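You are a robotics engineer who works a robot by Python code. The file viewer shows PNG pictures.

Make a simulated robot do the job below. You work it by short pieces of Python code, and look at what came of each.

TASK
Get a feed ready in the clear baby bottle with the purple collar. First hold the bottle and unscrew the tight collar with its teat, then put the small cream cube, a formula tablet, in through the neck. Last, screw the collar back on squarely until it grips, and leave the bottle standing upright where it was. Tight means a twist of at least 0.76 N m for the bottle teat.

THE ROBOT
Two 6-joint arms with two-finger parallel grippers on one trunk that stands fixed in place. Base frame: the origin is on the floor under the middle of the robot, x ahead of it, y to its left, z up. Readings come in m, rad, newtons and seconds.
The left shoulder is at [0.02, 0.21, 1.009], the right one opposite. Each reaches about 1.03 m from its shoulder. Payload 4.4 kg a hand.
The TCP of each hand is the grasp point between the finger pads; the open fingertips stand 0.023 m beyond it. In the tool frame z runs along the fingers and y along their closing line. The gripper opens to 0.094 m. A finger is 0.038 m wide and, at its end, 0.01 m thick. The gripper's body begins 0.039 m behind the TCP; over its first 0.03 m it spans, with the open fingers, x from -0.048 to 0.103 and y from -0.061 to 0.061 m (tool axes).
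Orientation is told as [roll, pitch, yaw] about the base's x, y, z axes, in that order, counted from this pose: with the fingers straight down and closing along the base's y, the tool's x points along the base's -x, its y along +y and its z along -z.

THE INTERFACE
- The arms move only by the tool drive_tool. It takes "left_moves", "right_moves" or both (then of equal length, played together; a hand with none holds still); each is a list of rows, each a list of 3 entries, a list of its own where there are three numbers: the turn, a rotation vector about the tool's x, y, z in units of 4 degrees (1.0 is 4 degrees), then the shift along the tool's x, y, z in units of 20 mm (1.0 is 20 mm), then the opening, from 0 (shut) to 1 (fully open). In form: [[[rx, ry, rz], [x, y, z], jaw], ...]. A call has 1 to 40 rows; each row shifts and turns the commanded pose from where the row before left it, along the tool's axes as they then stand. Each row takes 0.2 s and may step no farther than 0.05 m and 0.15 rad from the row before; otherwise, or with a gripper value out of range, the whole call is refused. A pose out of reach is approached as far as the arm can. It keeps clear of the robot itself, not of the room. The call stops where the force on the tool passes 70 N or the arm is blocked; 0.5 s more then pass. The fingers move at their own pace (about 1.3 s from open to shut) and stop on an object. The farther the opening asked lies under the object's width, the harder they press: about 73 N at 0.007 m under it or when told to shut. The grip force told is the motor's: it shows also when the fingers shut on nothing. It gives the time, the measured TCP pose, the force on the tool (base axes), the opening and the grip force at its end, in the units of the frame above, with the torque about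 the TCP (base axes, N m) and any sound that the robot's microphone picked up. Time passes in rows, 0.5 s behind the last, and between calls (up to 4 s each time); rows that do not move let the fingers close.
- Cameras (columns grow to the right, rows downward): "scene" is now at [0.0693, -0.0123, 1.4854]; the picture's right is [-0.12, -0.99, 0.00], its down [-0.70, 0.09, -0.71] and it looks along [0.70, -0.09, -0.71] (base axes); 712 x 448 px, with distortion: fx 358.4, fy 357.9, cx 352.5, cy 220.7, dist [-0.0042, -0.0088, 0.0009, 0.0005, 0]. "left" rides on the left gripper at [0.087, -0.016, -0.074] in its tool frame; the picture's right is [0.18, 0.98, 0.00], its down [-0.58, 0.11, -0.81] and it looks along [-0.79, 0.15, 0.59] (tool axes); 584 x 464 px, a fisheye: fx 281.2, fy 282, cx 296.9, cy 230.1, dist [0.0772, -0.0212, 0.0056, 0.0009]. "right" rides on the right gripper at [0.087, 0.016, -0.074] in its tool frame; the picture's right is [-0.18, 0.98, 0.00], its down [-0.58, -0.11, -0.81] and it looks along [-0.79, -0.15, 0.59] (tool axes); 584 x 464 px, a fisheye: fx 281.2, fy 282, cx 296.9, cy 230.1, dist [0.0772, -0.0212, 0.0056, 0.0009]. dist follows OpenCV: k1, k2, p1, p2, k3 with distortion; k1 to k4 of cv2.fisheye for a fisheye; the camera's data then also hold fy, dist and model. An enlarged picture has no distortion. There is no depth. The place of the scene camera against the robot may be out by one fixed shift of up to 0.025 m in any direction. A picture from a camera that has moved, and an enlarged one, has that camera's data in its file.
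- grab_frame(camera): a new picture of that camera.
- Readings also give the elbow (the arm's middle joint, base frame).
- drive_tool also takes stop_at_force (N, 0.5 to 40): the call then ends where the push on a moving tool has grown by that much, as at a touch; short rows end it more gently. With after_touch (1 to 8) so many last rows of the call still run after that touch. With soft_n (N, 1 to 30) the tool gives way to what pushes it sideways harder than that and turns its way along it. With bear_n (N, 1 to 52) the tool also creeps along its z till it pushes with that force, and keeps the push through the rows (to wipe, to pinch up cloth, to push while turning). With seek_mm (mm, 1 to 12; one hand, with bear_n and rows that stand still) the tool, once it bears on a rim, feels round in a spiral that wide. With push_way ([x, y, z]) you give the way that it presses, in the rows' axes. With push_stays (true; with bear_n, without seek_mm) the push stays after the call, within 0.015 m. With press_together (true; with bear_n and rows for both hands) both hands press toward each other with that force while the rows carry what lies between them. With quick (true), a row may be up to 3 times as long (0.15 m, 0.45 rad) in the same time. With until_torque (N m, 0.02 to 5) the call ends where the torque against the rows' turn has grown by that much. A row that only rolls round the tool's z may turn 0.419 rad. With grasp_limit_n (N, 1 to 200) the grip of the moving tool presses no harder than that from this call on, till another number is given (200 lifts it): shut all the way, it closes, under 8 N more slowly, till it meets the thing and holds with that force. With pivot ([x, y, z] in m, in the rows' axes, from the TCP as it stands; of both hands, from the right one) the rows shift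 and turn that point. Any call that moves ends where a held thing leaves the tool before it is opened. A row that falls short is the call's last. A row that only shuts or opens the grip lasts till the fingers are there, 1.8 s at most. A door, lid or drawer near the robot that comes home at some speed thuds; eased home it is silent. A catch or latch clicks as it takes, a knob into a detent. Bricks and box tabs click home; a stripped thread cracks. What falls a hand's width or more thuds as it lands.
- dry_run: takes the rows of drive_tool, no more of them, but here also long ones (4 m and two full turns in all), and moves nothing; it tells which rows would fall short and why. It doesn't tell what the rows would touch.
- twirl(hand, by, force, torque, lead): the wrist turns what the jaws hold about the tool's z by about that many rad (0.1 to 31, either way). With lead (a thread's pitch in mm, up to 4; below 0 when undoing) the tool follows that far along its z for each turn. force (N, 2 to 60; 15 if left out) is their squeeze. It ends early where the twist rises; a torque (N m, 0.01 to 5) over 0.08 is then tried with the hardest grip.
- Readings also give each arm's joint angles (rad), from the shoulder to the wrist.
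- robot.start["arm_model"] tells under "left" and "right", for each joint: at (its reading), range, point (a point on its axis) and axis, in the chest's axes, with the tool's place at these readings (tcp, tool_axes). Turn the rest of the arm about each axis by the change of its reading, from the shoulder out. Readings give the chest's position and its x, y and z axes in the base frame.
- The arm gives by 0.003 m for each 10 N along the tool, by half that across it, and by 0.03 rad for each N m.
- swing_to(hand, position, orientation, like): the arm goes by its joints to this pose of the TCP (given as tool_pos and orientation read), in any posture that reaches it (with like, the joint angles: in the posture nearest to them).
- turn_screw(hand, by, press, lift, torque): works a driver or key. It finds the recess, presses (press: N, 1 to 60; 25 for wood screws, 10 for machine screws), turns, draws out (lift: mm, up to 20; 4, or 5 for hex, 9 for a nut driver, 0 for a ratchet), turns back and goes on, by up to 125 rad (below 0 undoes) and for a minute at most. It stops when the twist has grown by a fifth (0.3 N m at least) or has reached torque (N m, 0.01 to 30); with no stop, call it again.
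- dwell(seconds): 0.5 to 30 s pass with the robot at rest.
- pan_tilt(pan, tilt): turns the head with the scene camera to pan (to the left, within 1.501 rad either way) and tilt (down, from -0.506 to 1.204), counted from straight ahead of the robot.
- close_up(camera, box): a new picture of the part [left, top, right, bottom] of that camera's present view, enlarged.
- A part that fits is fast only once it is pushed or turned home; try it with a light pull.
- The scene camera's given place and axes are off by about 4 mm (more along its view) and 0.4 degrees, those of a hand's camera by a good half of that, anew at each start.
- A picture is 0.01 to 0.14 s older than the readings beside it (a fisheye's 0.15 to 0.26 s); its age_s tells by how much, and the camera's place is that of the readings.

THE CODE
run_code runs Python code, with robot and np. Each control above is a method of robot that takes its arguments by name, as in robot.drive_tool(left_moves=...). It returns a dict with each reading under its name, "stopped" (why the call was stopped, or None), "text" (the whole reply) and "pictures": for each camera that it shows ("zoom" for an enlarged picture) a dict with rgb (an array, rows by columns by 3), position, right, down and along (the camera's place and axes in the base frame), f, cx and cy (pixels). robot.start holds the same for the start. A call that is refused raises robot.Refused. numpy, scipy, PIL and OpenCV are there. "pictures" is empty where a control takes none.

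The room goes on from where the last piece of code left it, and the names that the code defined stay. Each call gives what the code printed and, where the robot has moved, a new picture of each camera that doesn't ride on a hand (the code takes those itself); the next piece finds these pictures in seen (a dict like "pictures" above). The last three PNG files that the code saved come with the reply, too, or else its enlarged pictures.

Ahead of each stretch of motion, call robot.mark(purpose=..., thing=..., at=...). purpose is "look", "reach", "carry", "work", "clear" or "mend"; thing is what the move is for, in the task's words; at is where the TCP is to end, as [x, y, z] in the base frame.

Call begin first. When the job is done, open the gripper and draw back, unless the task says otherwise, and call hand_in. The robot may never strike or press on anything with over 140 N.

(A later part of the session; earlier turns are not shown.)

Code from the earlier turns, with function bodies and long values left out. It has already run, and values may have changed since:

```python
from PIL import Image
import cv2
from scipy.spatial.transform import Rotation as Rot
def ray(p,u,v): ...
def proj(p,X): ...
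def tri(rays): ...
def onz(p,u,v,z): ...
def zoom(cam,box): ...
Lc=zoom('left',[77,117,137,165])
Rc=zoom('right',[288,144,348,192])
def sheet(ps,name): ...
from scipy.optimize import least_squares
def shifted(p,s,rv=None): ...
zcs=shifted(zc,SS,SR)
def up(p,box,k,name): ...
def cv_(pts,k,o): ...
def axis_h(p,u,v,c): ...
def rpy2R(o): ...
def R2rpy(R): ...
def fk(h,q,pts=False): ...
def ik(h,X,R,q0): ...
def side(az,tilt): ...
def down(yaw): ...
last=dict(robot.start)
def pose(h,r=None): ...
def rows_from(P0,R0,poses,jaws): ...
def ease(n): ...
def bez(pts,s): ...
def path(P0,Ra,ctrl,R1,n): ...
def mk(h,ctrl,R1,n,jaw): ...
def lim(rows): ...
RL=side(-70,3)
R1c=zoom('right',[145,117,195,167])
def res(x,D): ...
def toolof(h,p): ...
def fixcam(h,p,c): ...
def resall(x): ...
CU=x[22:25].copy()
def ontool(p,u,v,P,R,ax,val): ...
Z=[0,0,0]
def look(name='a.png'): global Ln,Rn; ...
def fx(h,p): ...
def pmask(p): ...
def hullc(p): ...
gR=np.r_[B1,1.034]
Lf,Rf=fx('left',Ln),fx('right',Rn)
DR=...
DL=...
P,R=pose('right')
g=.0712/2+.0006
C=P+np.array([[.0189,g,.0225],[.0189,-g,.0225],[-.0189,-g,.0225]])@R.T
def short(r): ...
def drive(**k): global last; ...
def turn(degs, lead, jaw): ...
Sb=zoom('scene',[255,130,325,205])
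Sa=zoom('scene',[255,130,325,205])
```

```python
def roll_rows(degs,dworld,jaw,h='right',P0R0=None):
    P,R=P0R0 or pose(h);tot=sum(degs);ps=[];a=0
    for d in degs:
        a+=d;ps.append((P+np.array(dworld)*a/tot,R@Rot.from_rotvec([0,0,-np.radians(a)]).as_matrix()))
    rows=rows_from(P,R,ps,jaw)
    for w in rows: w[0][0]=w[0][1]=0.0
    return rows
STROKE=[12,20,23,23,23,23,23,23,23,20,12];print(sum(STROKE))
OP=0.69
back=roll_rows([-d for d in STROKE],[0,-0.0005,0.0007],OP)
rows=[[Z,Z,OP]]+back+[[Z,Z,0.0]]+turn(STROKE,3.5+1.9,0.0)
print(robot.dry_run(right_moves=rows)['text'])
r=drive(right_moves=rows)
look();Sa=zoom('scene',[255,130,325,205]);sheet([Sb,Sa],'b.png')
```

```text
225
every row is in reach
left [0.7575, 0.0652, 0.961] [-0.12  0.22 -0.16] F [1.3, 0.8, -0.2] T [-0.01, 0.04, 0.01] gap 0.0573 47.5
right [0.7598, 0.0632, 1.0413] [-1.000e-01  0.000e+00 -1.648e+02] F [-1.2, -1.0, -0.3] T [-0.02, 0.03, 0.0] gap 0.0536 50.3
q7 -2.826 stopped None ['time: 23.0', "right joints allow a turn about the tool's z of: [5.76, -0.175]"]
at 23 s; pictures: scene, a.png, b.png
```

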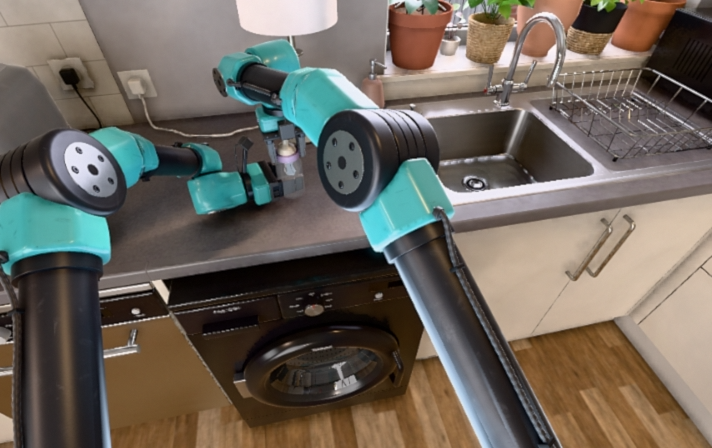

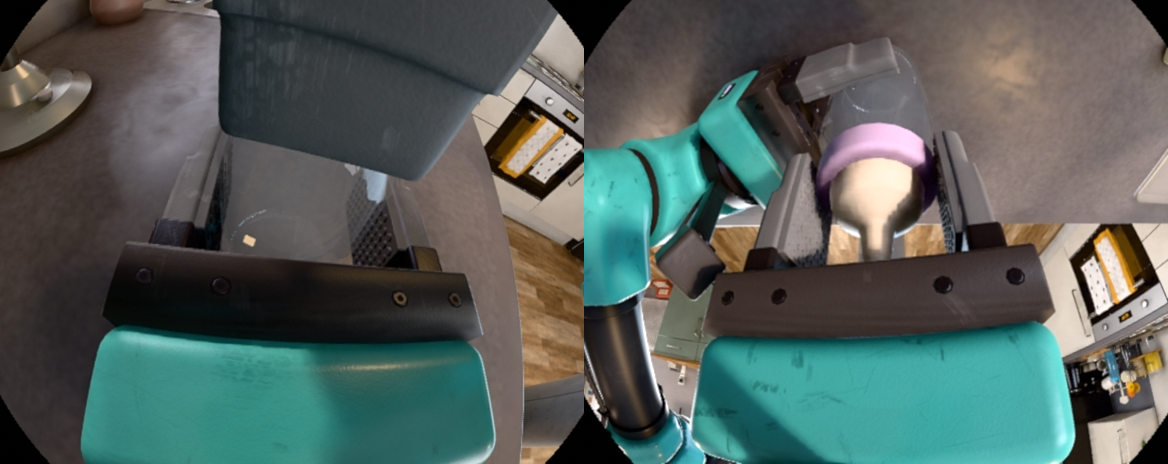

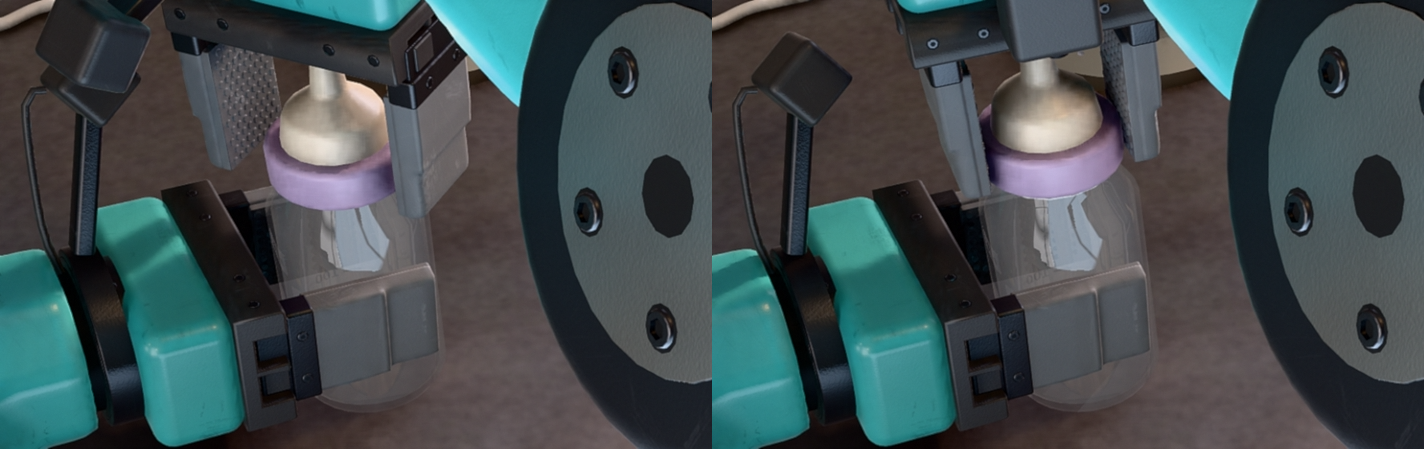

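```python
rfree=dict(last);Lfree=Ln;Rfree=Rn;Sfree=Sa
robot.mark(purpose='carry',thing='collar with its teat',at=[float(v) for v in pose('right')[0]+[0,0,0.024]])
r=drive(right_moves=[[Z,[0,0,-0.2],0.0]]+[[Z,[0,0,-0.25],0.0]]*4,stop_at_force=7)
look();Sa=zoom('scene',[255,130,325,205]);sheet([Sb,Sa],'b.png')
```

```text
left [0.7574, 0.0651, 0.961] [-0.13  0.08 -0.05] F [0.3, -0.5, -0.2] T [0.02, 0.0, 0.0] gap 0.0573 47.2
right [0.7603, 0.063, 1.0635] [-2.000e-01  1.000e-01 -1.649e+02] F [-0.9, 0.0, -0.2] T [-0.01, -0.01, 0.0] gap 0.0536 50.2
q7 -2.833 stopped None ['time: 24.5', "right joints allow a turn about the tool's z of: [5.76, -0.175]"]
at 24 s; pictures: scene, a.png, b.png
```

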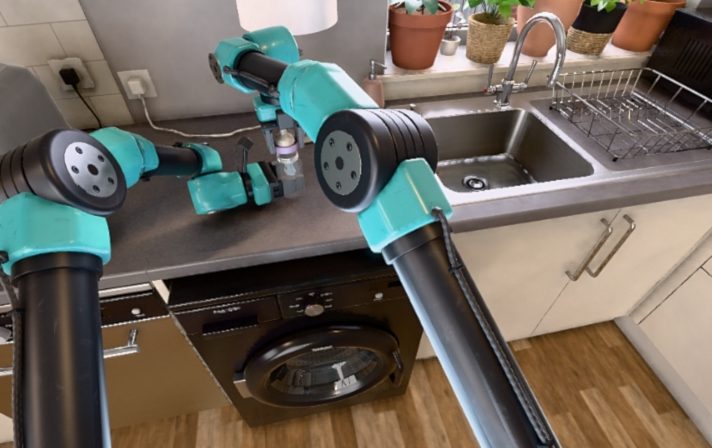

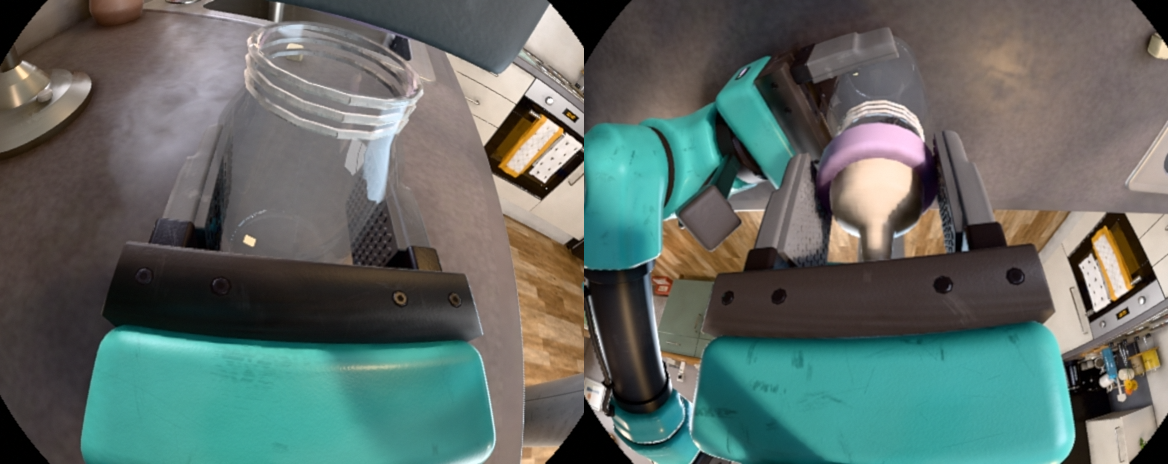

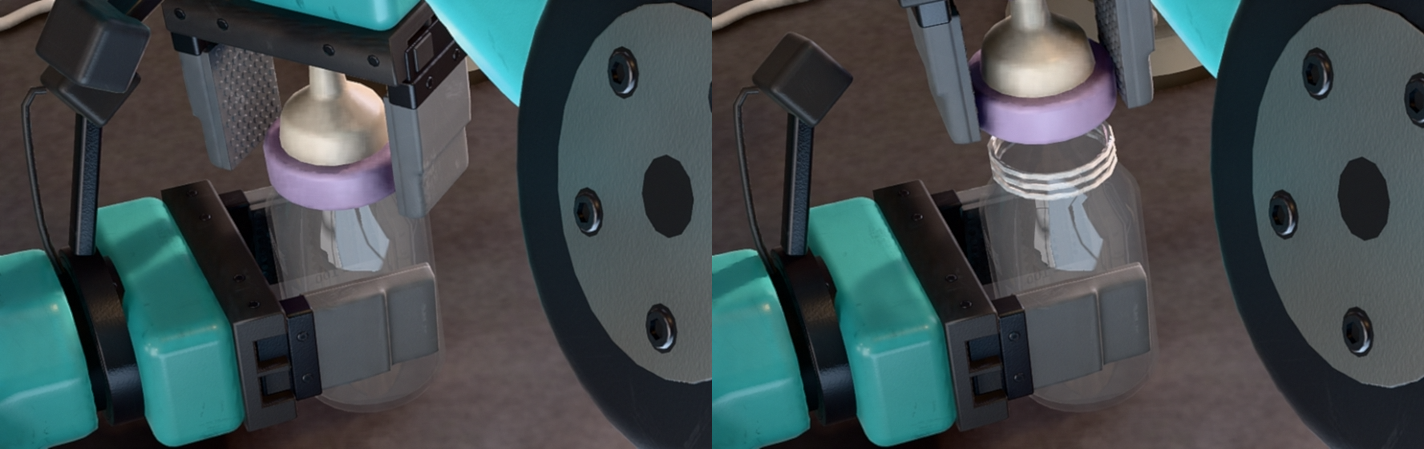

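```python
rlift=dict(last);Llift=Ln;Rlift=Rn;Slift=Sa
RliftZ=zoom('right',[215,85,375,245]);LliftZ=zoom('left',[225,0,445,170])
def cmask(p):
    a=cv2.GaussianBlur(p['rgb'].astype(float),(0,0),1)
    m=((a[...,0]-a[...,2]>28)&(a[...,1]>105)).astype(np.uint8)
    n,l,s_,c=cv2.connectedComponentsWithStats(m);k=1+np.argmax(s_[1:,4]);return (l==k).astype(np.uint8)
ang=np.linspace(0,2*np.pi,32,endpoint=False);DIR=np.stack([np.cos(ang),np.sin(ang)],1)
def support(pts): return (np.array(pts,float).reshape(-1,2)@DIR.T).max(0)
import itertools
def cubepts(c,a,yaw,ch,hz):
    P=[]
    for s_ in itertools.product((-1,1),repeat=3):
        for k in range(3):
            v=np.array([a,a,hz])-ch;v[k]+=ch;P.append(v*s_)
    return np.array(P)@Rot.from_euler('z',yaw).as_matrix().T+c
V=[fx('left',Lc),fx('right',Rc),fx('right',R1c),zcs];SUP=[support(cv2.findNonZero(cmask(p)))+.5 for p in V]
def rc_(x):
    r=[]
    for i,(p,s_) in enumerate(zip(V,SUP)):
        r+=list(support(proj(p,cubepts(CU,x[0],x[1],x[2],x[3]))+x[4+2*i:6+2*i])-s_)
    return np.array(r)
for y0 in(-.5,0,.5):
    o=least_squares(rc_,np.r_[.008,y0,.001,.008,np.zeros(8)],x_scale=np.r_[.001,.1,.001,.001,np.ones(8)]);print(o.x[:4].round(4),o.x[4:].round(1),o.cost)
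CY=np.degrees(o.x[1])
Image.fromarray(LliftZ['rgb']).resize((1168,1168),Image.BICUBIC).save('a.png')
Image.fromarray(RliftZ['rgb']).resize((1168,1168),Image.BICUBIC).save('b.png')
```

```text
[ 0.012  -0.5417  0.0096  0.0139] [-1.8  1.2 -0.5 -1.6  3.   4.1 -7.4  7. ] 197.31620350771442
[0.0099 0.2341 0.0028 0.0079] [-1.9  1.3 -0.5 -1.5  2.8  4.1 -7.4  6.7] 10.686934595772364
[0.0099 0.2341 0.0028 0.0079] [-1.9  1.3 -0.5 -1.5  2.8  4.1 -7.4  6.7] 10.686934595771982
at 24 s; pictures: a.png, b.png
```

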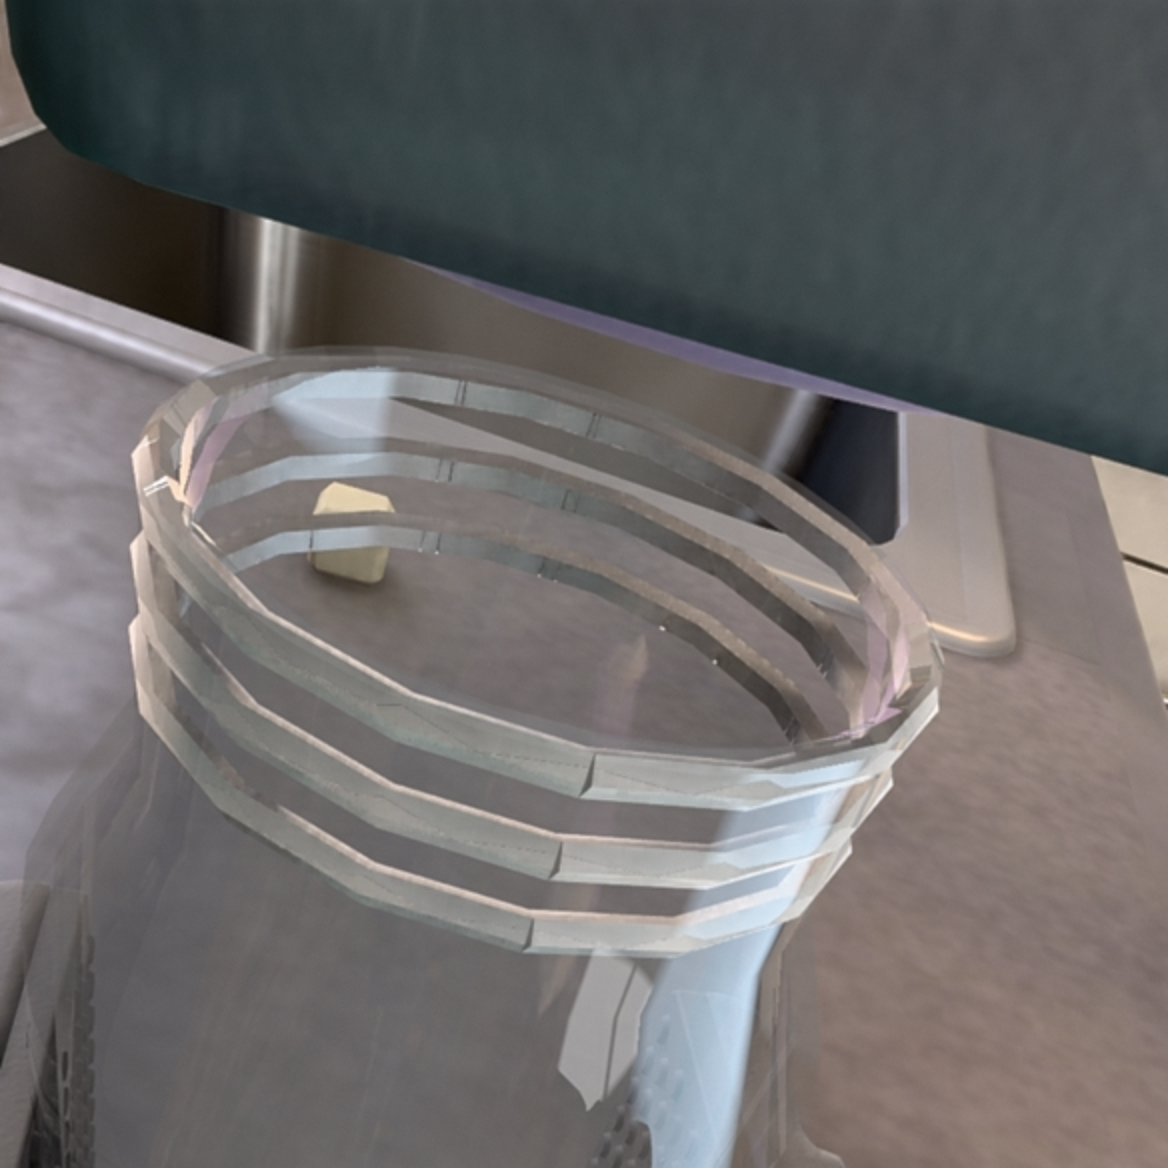

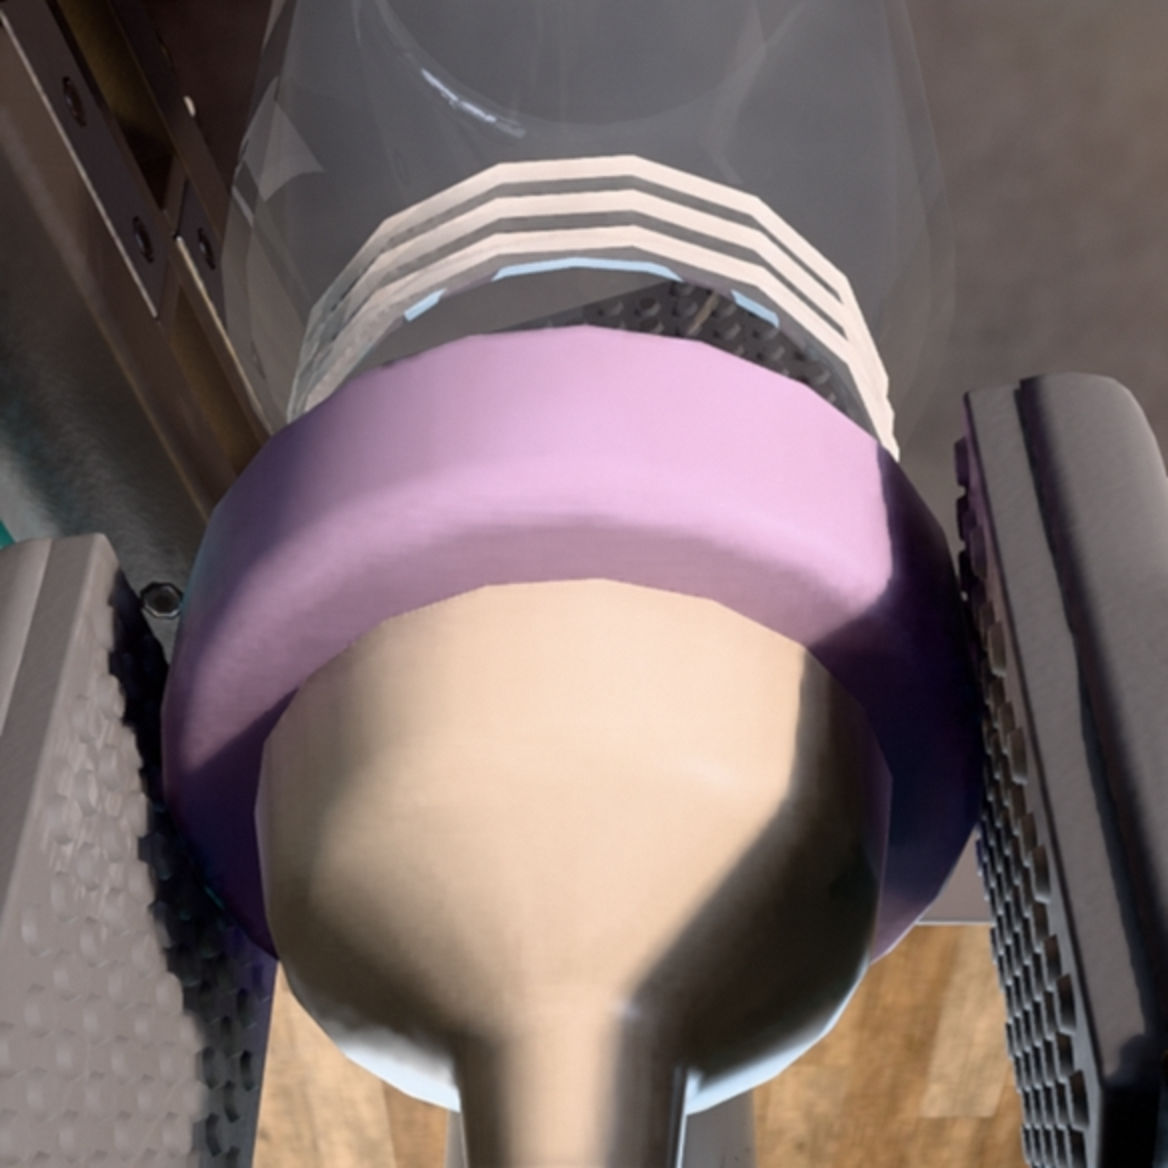

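```python
RD=down(195);PK=np.array([0.775,-0.085,0.9345])
P,R=pose('right');ctrl=[[0.762,-0.04,1.09],[0.775,-0.085,1.07],PK+[0,0,0.010]]
print(np.round([p for p,_ in path(P,R,ctrl,RD,11)],3))
robot.mark(purpose='carry',thing='collar with its teat',at=[float(v) for v in PK])
rm=mk('right',ctrl,RD,11,0.0);print(lim(rm))
r=drive(right_moves=rm)
r=drive(right_moves=[[Z,[0,0,0.15],0.0]]*2+[[Z,[0,0,0.06],0.0]]*8,stop_at_force=2.5)
look()
```

```text
[[ 0.761  0.049  1.067]
 [ 0.761  0.028  1.071]
 [ 0.763  0.005  1.074]
 [ 0.765 -0.019  1.073]
 [ 0.767 -0.04   1.066]
 [ 0.77  -0.058  1.054]
 [ 0.772 -0.071  1.035]
 [ 0.773 -0.079  1.011]
 [ 0.774 -0.083  0.985]
 [ 0.775 -0.085  0.961]
 [ 0.775 -0.085  0.944]]
(np.float64(0.00043709618159534053), np.float64(0.02625679194504282))
left [0.7574, 0.0651, 0.961] [-0.13  0.08 -0.05] F [0.3, 0.4, -0.2] T [0.01, 0.03, -0.03] gap 0.0573 47.1
right [0.7719, -0.0854, 0.9449] [-2.000e-01  1.000e-01 -1.649e+02] F [-0.7, 0.6, -0.3] T [-0.01, 0.01, 0.01] gap 0.0536 50.3
q7 -2.93 stopped None ['time: 27.2', "right joints allow a turn about the tool's z of: [5.934, 0.0]"]
left [0.7574, 0.0651, 0.961] [-0.18  0.06 -0.16] F [-0.4, 0.0, 0.0] T [-0.02, 0.01, 0.0] gap 0.0573 47.3
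right [0.7727, -0.0852, 0.9317] [-1.000e-01  1.000e-01 -1.649e+02] F [-0.1, 0.5, 0.8] T [0.01, -0.07, 0.01] gap 0.0536 50.4
q7 -2.927 stopped stopped in row 10 (right hand): the force on the tool changed by as much as was asked; the commanded pose now lies on the row's line, as far along as the tool got ['time: 29.7', "right joints allow a turn about the tool's z of: [5.934, 0.0]", "stopped in row 10 (right hand): the force on the tool changed by as much as was asked; the commanded pose now lies on the row's line, as far along as the tool got"]
at 30 s; pictures: scene, a.png
```

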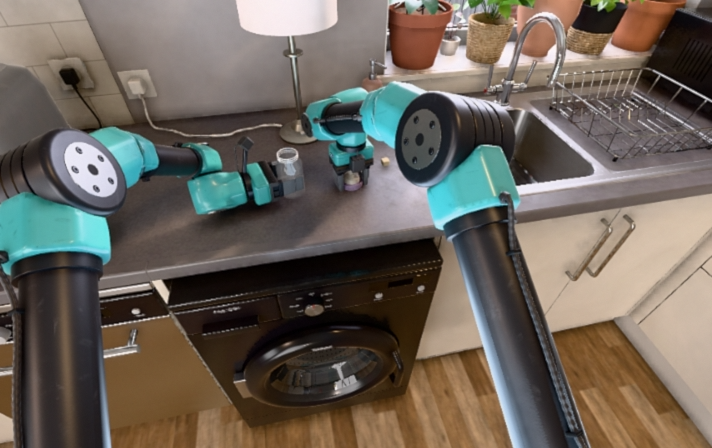

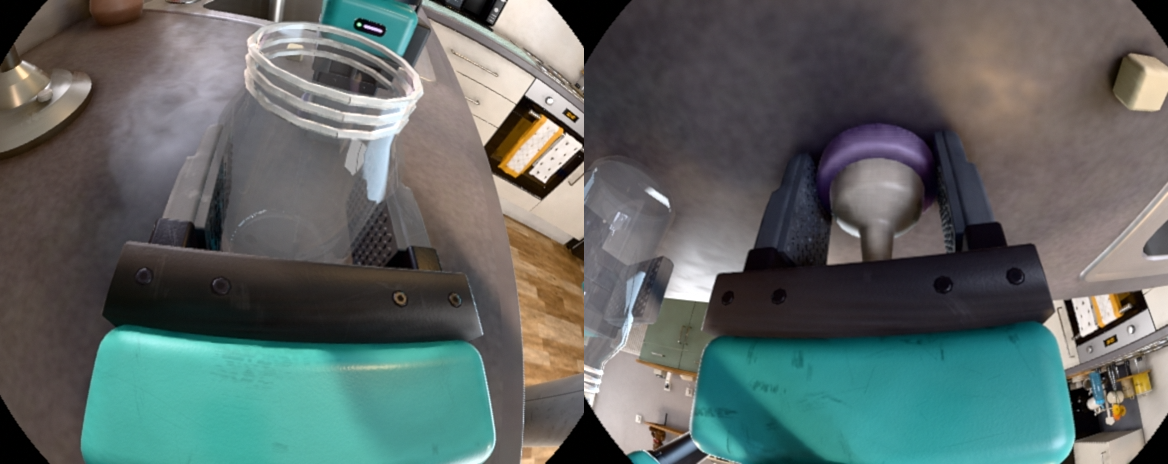

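```python
rpark=dict(last);Rpark=Rn;RparkZ=zoom('right',[215,85,375,245])
R3c=zoom('right',[515,45,584,120]);Image.fromarray(R3c['rgb']).save('a.png')
p=fx('right',Rn);pts=proj(p,cubepts(CU,.0099,.2341,.0028,.0079))
im=cv2.resize(Rn['rgb'][30:140,480:584],None,fx=6,fy=6,interpolation=cv2.INTER_CUBIC)
cv2.polylines(im,[cv2.convexHull(((pts-[480,30]+.5)*6).astype(np.int32))],True,(255,0,0),1);Image.fromarray(im).save('b.png')
print(p['position'],toolof('right',Rn)[0],pose('right')[0])
print(tri([ray(fx('left',LliftZ),176,267),ray(fx('right',R1c),306,298),ray(fx('right',Rc),297.5,296),ray(p,555,83)]))
```

```text
[ 0.86374108 -0.07857955  1.00681789] [ 0.77267744 -0.08509504  0.93264587] [ 0.7727 -0.0852  0.9317]
(array([ 0.84454933, -0.18666604,  0.91669736]), [0.002510896619700265, 0.0012783680544386576, 0.001116563710178077, 0.003933548251817453])
at 30 s; pictures: a.png, b.png
```

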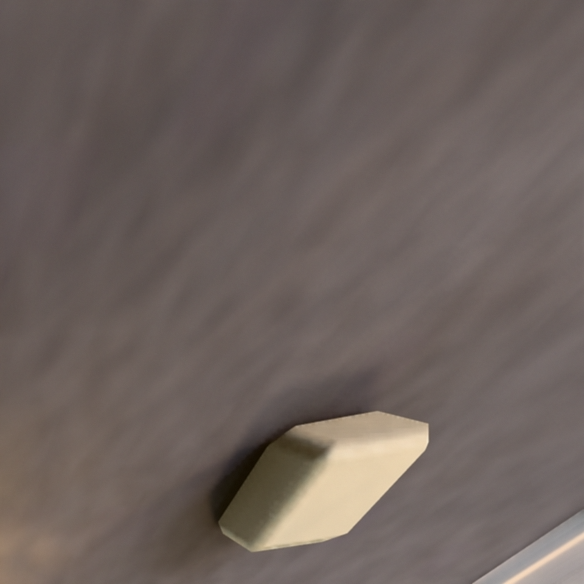

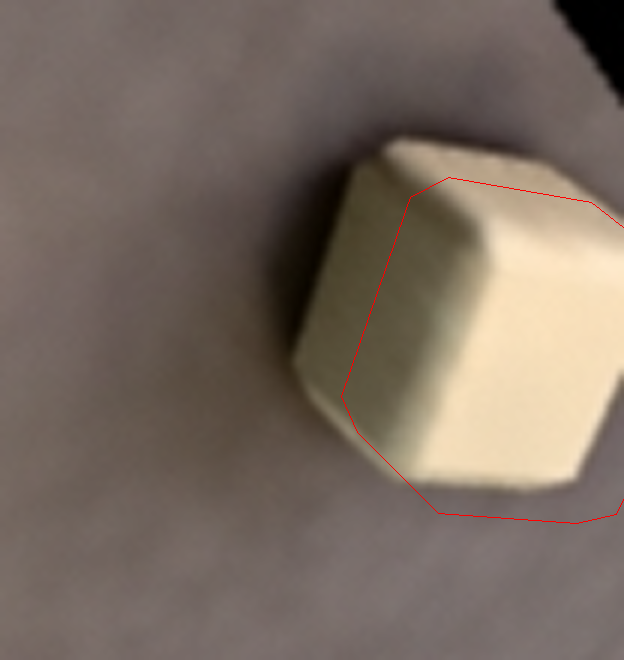

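```python
c2=onz(p,555.5,82.5,0.9155);print(c2)
cu=np.r_[(c2[:2]+CU[:2])/2,0.9155]
RC=down(193.4);P,R=pose('right')
robot.mark(purpose='reach',thing='formula tablet',at=[float(cu[0]),float(cu[1]),0.934])
over=np.r_[cu[:2],0.972]
ps=[(P,R),(P+[0,0,0.012],R),(P+[0,0,0.034],R),(P+[0.003,-0.003,0.056],R)]
for s_ in(0.2,0.4,0.58,0.75,0.9,1.0): ps.append((bez([ps[3][0],P+[0.012,-0.016,0.092],over+[0,0,0.05],over],s_),RC))
print(np.round([a for a,_ in ps],3))
rows=rows_from(P,R,ps,[0.72]*6+[0.48]*4);print(lim(rows))
print(robot.dry_run(right_moves=rows+[[Z,[0,0,1.9],0.48]])['text'])
print(ik('right',np.r_[cu[:2],0.934],RC,last['right_joint angles']))
```

```text
[ 0.84443878 -0.18229445  0.9155    ]
[[ 0.773 -0.085  0.932]
 [ 0.773 -0.085  0.944]
 [ 0.773 -0.085  0.966]
 [ 0.776 -0.088  0.988]
 [ 0.786 -0.103  1.005]
 [ 0.804 -0.128  1.012]
 [ 0.821 -0.152  1.01 ]
 [ 0.835 -0.172  1.001]
 [ 0.843 -0.183  0.986]
 [ 0.844 -0.185  0.972]]
(np.float64(0.029752660785415868), np.float64(0.031114267852421697))
right hand would fall short: row 7, 8 (row 7: joint 6 at its end (1 is at the shoulder); short by 0.027 m and 0.0 rad; another posture of the arm reaches the last pose)
(array([-0.15070857,  1.19745395,  0.        ,  0.66775715, -0.35513378,
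        1.34569443, -3.13252943]), np.float64(2.835904853751168e-14))
at 30 s; pictures: scene
```

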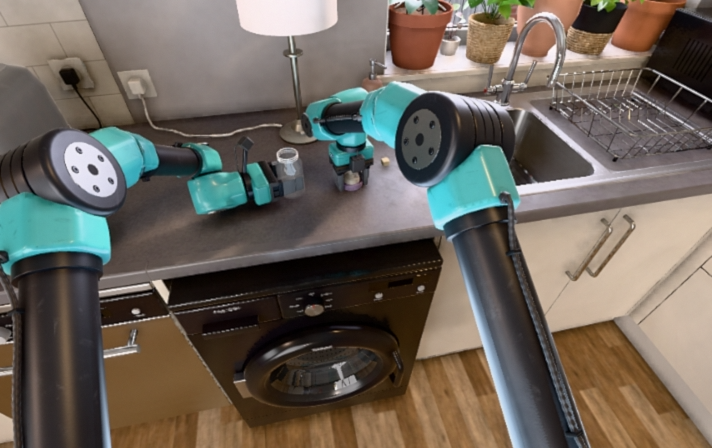

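```python
RC=down(103.4);y0=np.degrees(last['right_orientation'][2])%360
pp=[P,P+[0,0,0.010],P+[0,0,0.026],P+[0,0,0.043],P+[0.002,-0.002,0.058]]
for s_ in(0.16,0.31,0.46,0.6,0.73,0.85,0.94,1.0): pp.append(bez([pp[4],P+[0.010,-0.014,0.092],over+[0,0,0.05],over],s_))
fr=np.r_[0,np.cumsum([5,8.3,8.3,8.3,8.3,8.3,8.3,8.3,8.3,8.3,7.5,4.5])];fr/=fr[-1]
ps=[(p_,R@Rot.from_rotvec([0,0,np.radians(y0-103.4)*f_]).as_matrix()) for p_,f_ in zip(pp,fr)]
rows=rows_from(P,R,ps,[0.72]*7+[0.48]*6);print(lim(rows))
t=robot.dry_run(right_moves=rows+[[Z,[0,0,1.9],0.48]])['text'];print(t)
if 'every row' in t:
    r=drive(right_moves=rows);look()
    R4c=zoom('right',[240,70,350,180]);Image.fromarray(R4c['rgb']).save('b.png')
```

```text
(np.float64(0.1448666667734443), np.float64(0.02490828452238587))
every row is in reach
left [0.7568, 0.0653, 0.9602] [-0.08  0.11 -0.1 ] F [-1.1, 0.1, 0.5] T [0.02, 0.03, -0.01] gap 0.0573 47.5
right [0.8435, -0.1863, 0.9724] [  0.    0.  103.4] F [-0.6, 0.8, -0.1] T [0.03, -0.01, -0.02] gap 0.0448 0.1
q7 -1.574 stopped None ['time: 33.1', "right joints allow a turn about the tool's z of: [4.538, -1.396]"]
at 33 s; pictures: scene, a.png, b.png
```

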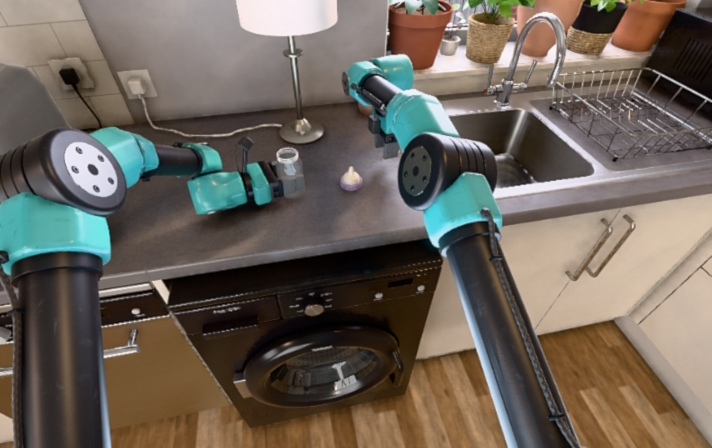

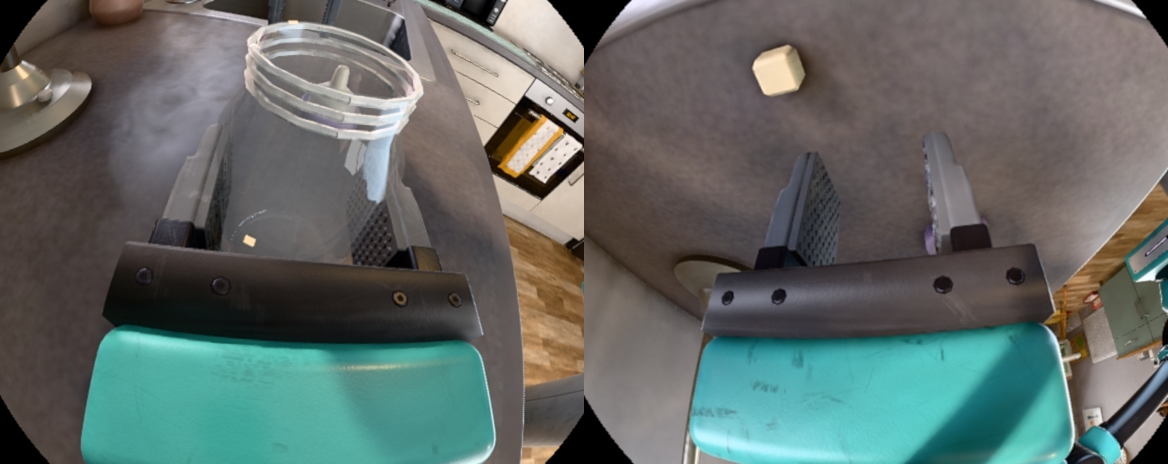

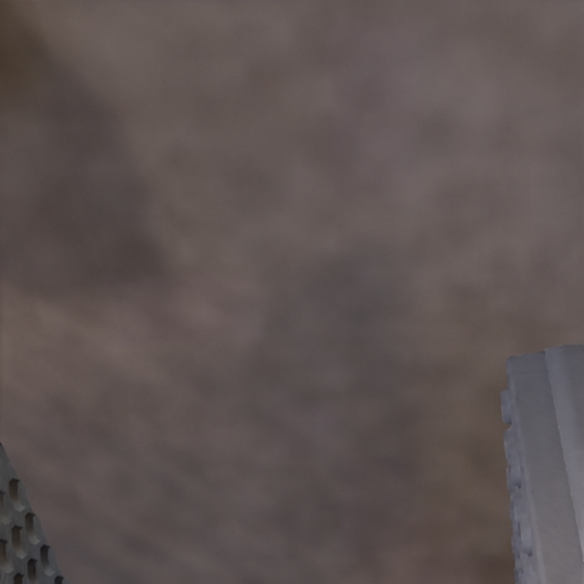

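```python
R4c=zoom('right',[150,25,240,115]);L4c=zoom('left',[262,0,322,50]);sheet([R4c,L4c],'a.png')
p=fx('right',R4c);su=support(cv2.findNonZero(cmask(R4c)))+.5
for y0 in(-.5,0,.5):
    o=least_squares(lambda x:support(proj(p,cubepts(x[:3],.0099,x[3],.0028,.0079)))-su,np.r_[onz(p,292,292,.9155),y0],x_scale=[.001,.001,.001,.1]);print(o.x.round(4),o.cost)
print(onz(fx('right',Rn),194.5,70,.9155))
Sn=robot.grab_frame(camera='scene')['pictures']['scene']
Sz=zoom('scene',[320,110,440,205]);Image.fromarray(Sz['rgb']).save('b.png')
Image.fromarray(cmask(R4c)*255).save('c.png')
```

```text
[ 0.8937 -0.2234  0.9158 -0.4403] 2579.811149756247
[ 0.8933 -0.2239  0.9167  0.2094] 7.586321551924715
[ 0.8933 -0.2239  0.9167  0.2094] 7.586321551925409
[ 0.89401176 -0.22393069  0.9155    ]
at 33 s; pictures: a.png, b.png, c.png
```

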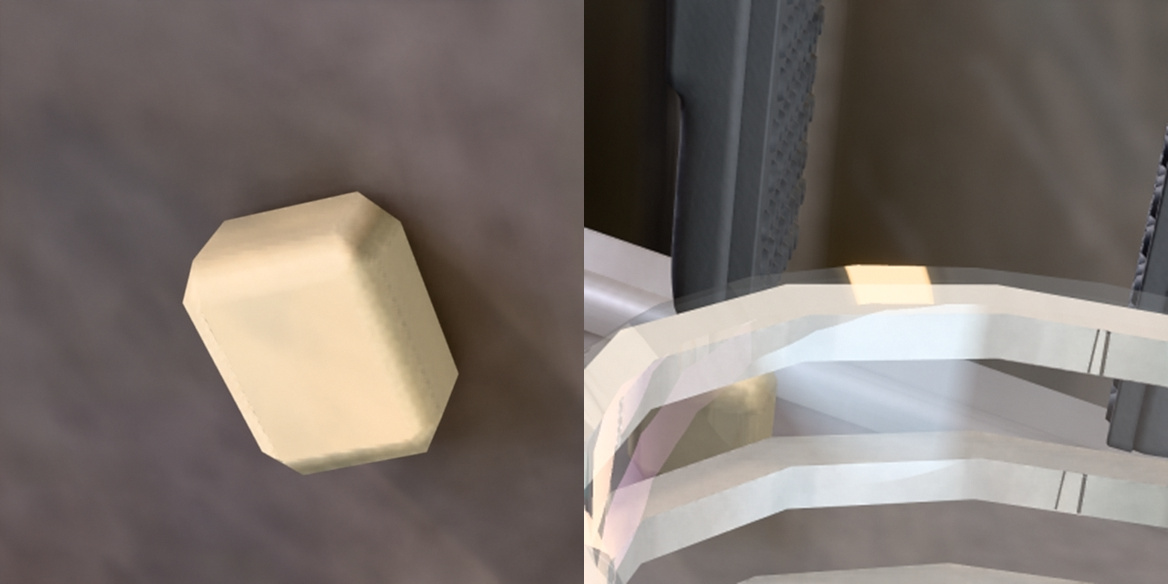

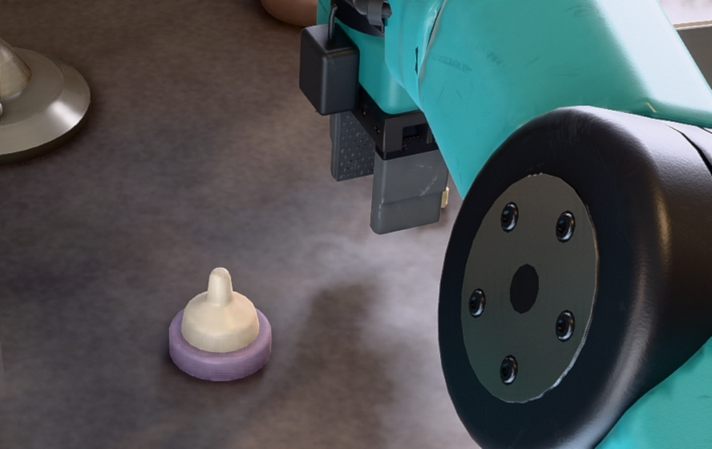

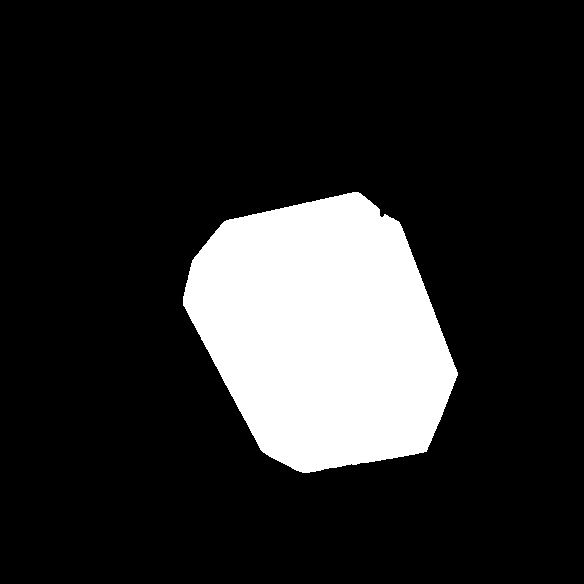

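```python
cu=np.array([0.8936,-0.2239,0.916])
Rn2=robot.grab_frame(camera='right')['pictures']['right'];print(cv2.findNonZero(cmask({'rgb':Rn2['rgb'][20:120,140:250]})).mean(0),cv2.findNonZero(cmask({'rgb':Rn['rgb'][20:120,140:250]})).mean(0))
for lean in(0,8,15):
    RC=down(102.0); RC=RC@Rot.from_rotvec([np.radians(lean),0,0]).as_matrix()
    g=np.r_[cu[:2],0.9335]
    print(lean,RC[:,2].round(2),ik('right',g,RC,last['right_joint angles']))
    rm=mk('right',[g+[0,0,0.045],g+[0,0,0.03],g],RC,8,0.48)
    print(robot.dry_run(right_moves=rm)['text'])
```

```text
[[54.10190074 50.89440338]] [[54.14063311 50.78723404]]
0 [ 0.  0. -1.] (array([-0.10409461,  1.36759872,  0.        ,  0.26355988, -0.3566796 ,
        1.50446954, -1.66141214]), np.float64(0.027125194806337776))
right hand would fall short: row 2, 3, 4, 5 (row 2: the arm is stretched; short by 0.015 m and 0.0 rad; no clear posture reaches the last pose from here; it does with the tool turned by [0.105, -0.506, 0.0] rad about the base axes)
8 [ 0.14  0.03 -0.99] (array([-0.09839791,  1.36455415,  0.        ,  0.26087935, -0.33649141,
        1.40332339, -1.66996379]), np.float64(0.00655781211048987))
right hand would fall short: row 2, 3, 4 (row 2: the arm is stretched; short by 0.01 m and 0.0 rad; no clear posture reaches the last pose from here; it does with the tool turned by [0.105, -0.506, 0.0] rad about the base axes)
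15 [ 0.25  0.05 -0.97] (array([-0.09297684,  1.20529018,  0.        ,  0.62110533, -0.34660723,
        1.10107928, -1.60774673]), np.float64(1.2630795606327479e-12))
right hand would fall short: row 2, 3 (row 2: the arm is stretched; short by 0.005 m and 0.0 rad; another posture of the arm reaches the last pose)
at 33 s; pictures: scene
```

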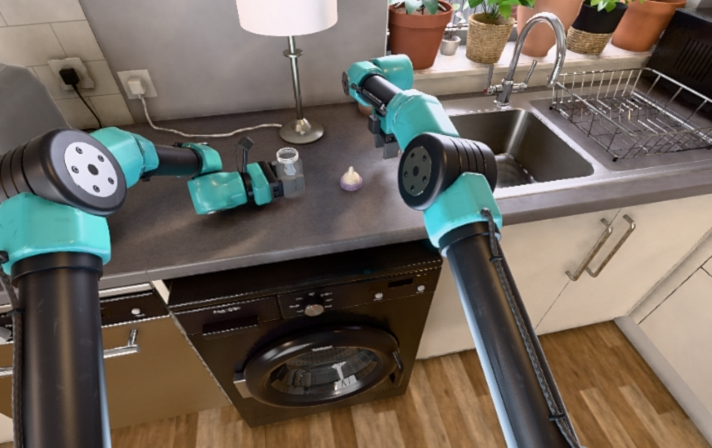

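```python
RC=down(12.0)@Rot.from_rotvec([0,-np.radians(15),0]).as_matrix()
tipc=np.r_[cu[:2],0.9085+0.002+0.019*np.sin(np.radians(15))]+0.002*np.array([np.cos(.21),np.sin(.21),0])
g=tipc-0.023*RC[:,2];pre=g-0.024*RC[:,2]
print(RC[:,2].round(2),g,pre,ik('right',g,RC,last['right_joint angles']))
P,R=pose('right');rv=Rot.from_matrix(R.T@RC).as_rotvec();print(np.degrees(np.linalg.norm(rv)))
ps=[(bez([P,pre-0.012*RC[:,2],pre],f_),R@Rot.from_rotvec(rv*f_).as_matrix()) for f_ in fr[1:]]
rows=rows_from(P,R,ps,0.48);print(lim(rows))
t=robot.dry_run(right_moves=rows+[[Z,[0,0,.6],0.48]]*2)['text'];print(t)
if 'every row' not in t:
    ps=[(bez([P,(P+pre)/2+[-0.006,0,0.006],pre],f_),R@Rot.from_rotvec(rv*f_).as_matrix()) for f_ in fr[1:]]
    rows=rows_from(P,R,ps,0.48);t=robot.dry_run(right_moves=rows+[[Z,[0,0,.6],0.48]]*2)['text'];print(t)
if 'every row' in t:
    robot.mark(purpose='reach',thing='formula tablet',at=[float(v) for v in g])
    r=drive(right_moves=rows);look()
    R5c=zoom('right',[235,85,345,195]);Image.fromarray(R5c['rgb']).save('b.png')
```

```text
[ 0.25  0.05 -0.97] [ 0.88973331 -0.22472074  0.93763386] [ 0.88365739 -0.22601222  0.96081608] (array([-0.09415804,  1.18084136,  0.        ,  0.66445364, -0.35020043,
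        1.08370479, -0.02847431]), np.float64(5.5549636014189206e-14))
92.31504584556806
(np.float64(0.14583394157925667), np.float64(0.008966748160066845))
every row is in reach
left [0.7568, 0.0654, 0.9602] [-0.12  0.07 -0.1 ] F [0.5, 0.7, -0.2] T [-0.04, -0.01, 0.0] gap 0.0573 47.3
right [0.885, -0.2253, 0.962] [  0.1 -15.   11.8] F [0.2, -1.2, 0.6] T [-0.05, 0.0, 0.02] gap 0.0448 0.0
q7 -0.023 stopped None ['time: 36.0', "right joints allow a turn about the tool's z of: [2.967, -2.967]"]
at 36 s; pictures: scene, a.png, b.png
```

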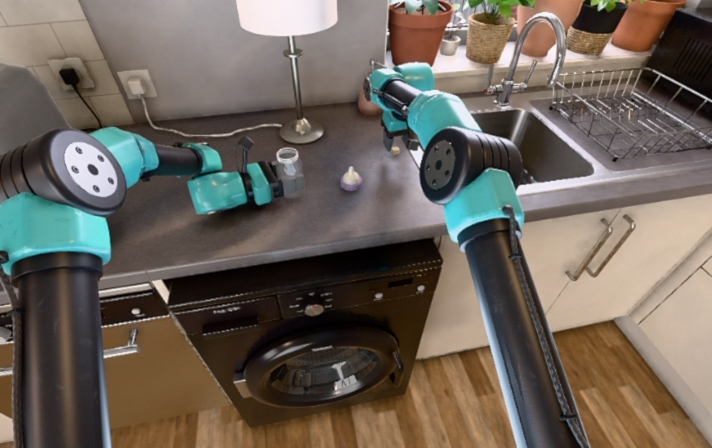

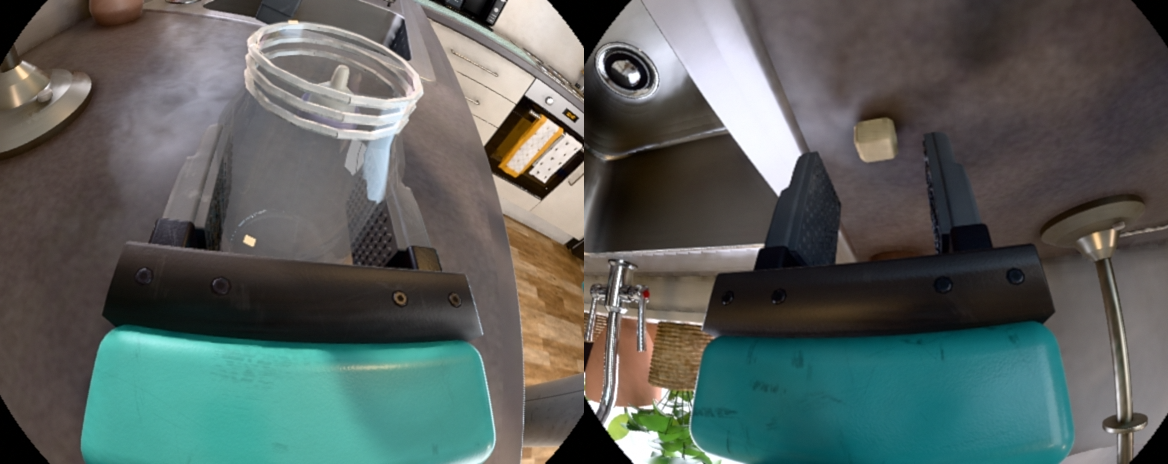

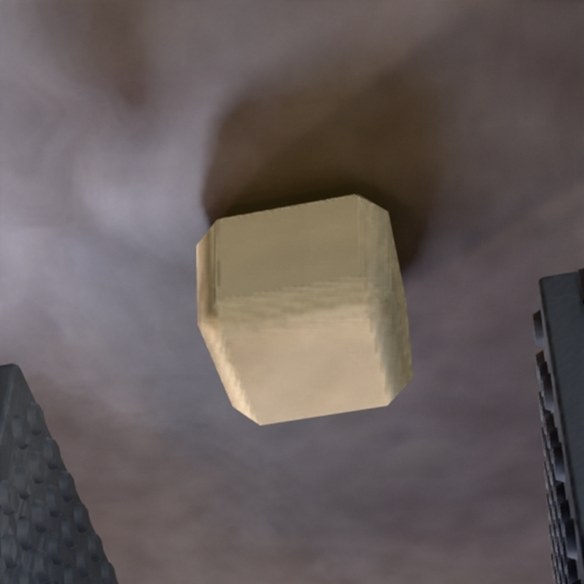

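```python
p5=fx('right',R5c);su5=support([(216,219),(357,194),(389,211),(405,300),(412,378),(388,406),(261,425),(233,406),(198,324),(196,244)])
o=least_squares(lambda x:support(proj(p5,cubepts(x[:3],.0099,x[3],.0028,.0079)))-su5,np.r_[cu,.2],x_scale=[.001,.001,.001,.1]);print(o.x.round(4),o.cost)
o2=least_squares(lambda x:np.r_[support(proj(p5,cubepts(x[:3],.0099*x[4],x[3],.0028*x[4],.0079*x[4])))-su5,support(proj(fx('right',R4c),cubepts(x[:3],.0099*x[4],x[3],.0028*x[4],.0079*x[4])))-su],np.r_[cu,.2,1],x_scale=[.001,.001,.001,.1,.1]);print(o2.x.round(4),o2.cost)
Pc,Rc_=toolof('right',Rn);print(Pc,pose('right')[0])
print('cube in tool',Rc_.T@(o.x[:3]-Pc),Rc_.T@(o2.x[:3]-Pc))
for uv in((190,70),(222,140),(268,258)):
    X=onz(fx('right',Rn),*uv,.909);print(X.round(3),(Rc_.T@(X-Pc)).round(3))
```

```text
[ 0.8927 -0.2241  0.9174  0.2042] 6.954918865805607
[ 0.8932 -0.2241  0.917   0.2071  1.0001] 25.791445612221246
[ 0.88541923 -0.22496105  0.9630334 ] [ 0.885  -0.2253  0.962 ]
cube in tool [ 0.00472556 -0.00067988  0.04594874] [ 0.00435048 -0.00070781  0.04643609]
[ 0.852 -0.268  0.909] [ 0.054 -0.035  0.041]
[ 0.9   -0.263  0.909] [ 0.008 -0.04   0.054]
[ 1.139 -0.253  0.909] [-0.22  -0.08   0.115]
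at 36 s; pictures: none, as the robot has not moved
```

```python
r=drive(right_moves=[[Z,[0,-0.02,0.5],0.42],[Z,[0,-0.015,0.5],0.42],[Z,[0,0,0.25],0.42],[Z,Z,0.0]],grasp_limit_n=10)
look();R6c=zoom('right',[235,105,345,215]);Image.fromarray(R6c['rgb']).save('b.png')
```

```text
left [0.7568, 0.0654, 0.9602] [-0.23  0.03 -0.1 ] F [0.4, -0.3, 0.0] T [0.01, -0.02, 0.01] gap 0.0573 47.2
right [0.893, -0.2247, 0.9377] [  0.1 -15.   11.9] F [0.3, -0.1, -0.3] T [0.01, 0.0, -0.04] gap 0.0192 9.3
q7 -0.035 stopped None ['time: 39.2', "right joints allow a turn about the tool's z of: [2.967, -2.967]"]
at 39 s; pictures: scene, a.png, b.png
```

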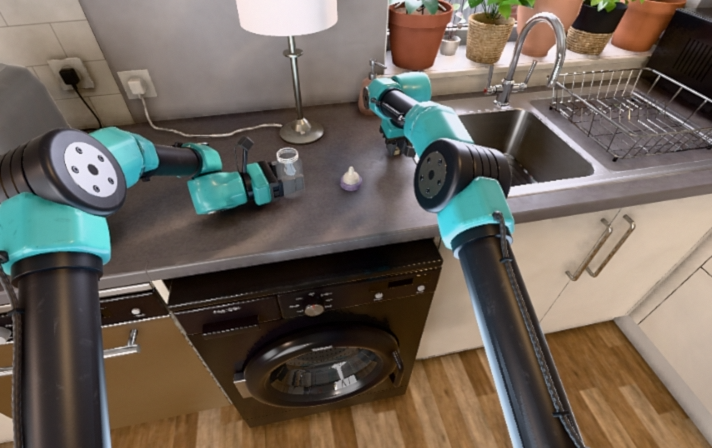

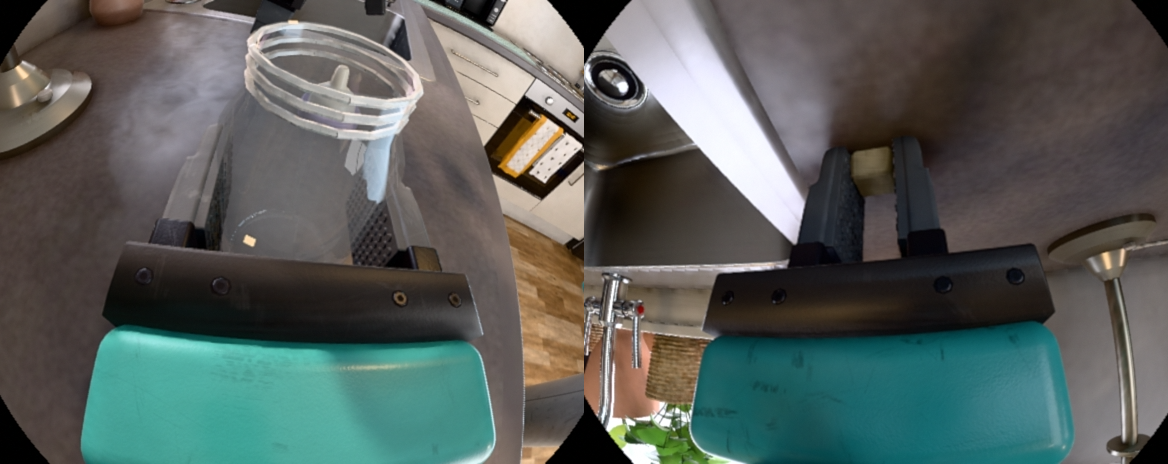

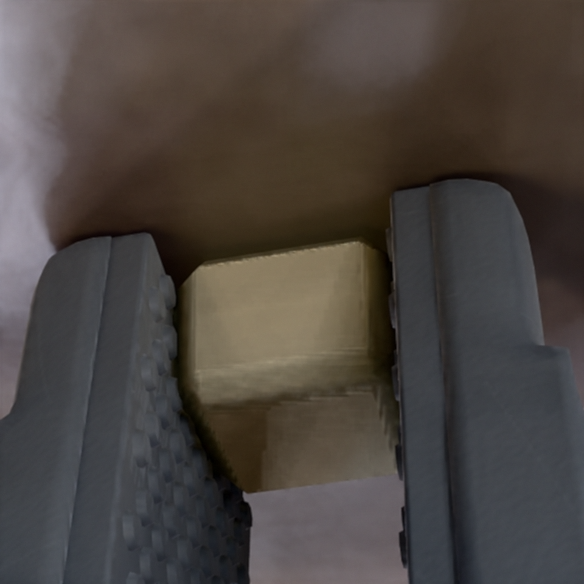

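```python
NB=np.array([0.7585,0.0622]);RN=down(105);ct=np.array([0.0045,0,0.021])
tg=np.r_[NB-(RN@ct)[:2],1.062];P,R=pose('right')
ctrl=[P+[-0.035,-0.005,0.09],tg+[0.01,-0.09,0.06],tg]
print(np.round([p for p,_ in path(P,R,ctrl,RN,16)],3))
rm=mk('right',ctrl,RN,16,0.0);print(lim(rm));t=robot.dry_run(right_moves=rm)['text'];print(t)
if 'every row' in t:
    robot.mark(purpose='carry',thing='formula tablet',at=[float(tg[0]),float(tg[1]),1.049])
    r=drive(right_moves=rm);look()
    R7c=zoom('right',[215,75,375,235]);Sa=zoom('scene',[255,120,325,195]);sheet([R7c,Sa],'b.png')
```

```text
[[ 0.89  -0.225  0.946]
 [ 0.885 -0.223  0.957]
 [ 0.877 -0.217  0.972]
 [ 0.868 -0.207  0.988]
 [ 0.857 -0.191  1.006]
 [ 0.844 -0.17   1.024]
 [ 0.83  -0.144  1.041]
 [ 0.816 -0.115  1.056]
 [ 0.802 -0.083  1.068]
 [ 0.79  -0.051  1.076]
 [ 0.779 -0.022  1.08 ]
 [ 0.771  0.005  1.081]
 [ 0.765  0.028  1.078]
 [ 0.761  0.046  1.073]
 [ 0.758  0.058  1.067]
 [ 0.757  0.067  1.062]]
(np.float64(0.13533495913416732), np.float64(0.03640164212081207))
every row is in reach
left [0.7568, 0.0653, 0.9602] [-0.13  0.09 -0.05] F [0.1, 0.2, -0.1] T [-0.04, 0.03, -0.01] gap 0.0573 47.3
right [0.7552, 0.0685, 1.0593] [-1.00e-01  2.00e-01  1.05e+02] F [0.5, -0.3, 0.3] T [0.02, -0.01, 0.03] gap 0.0192 9.4
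q7 -1.246 stopped None ['time: 42.9', "right joints allow a turn about the tool's z of: [4.189, -1.745]"]
at 43 s; pictures: scene, a.png, b.png
```

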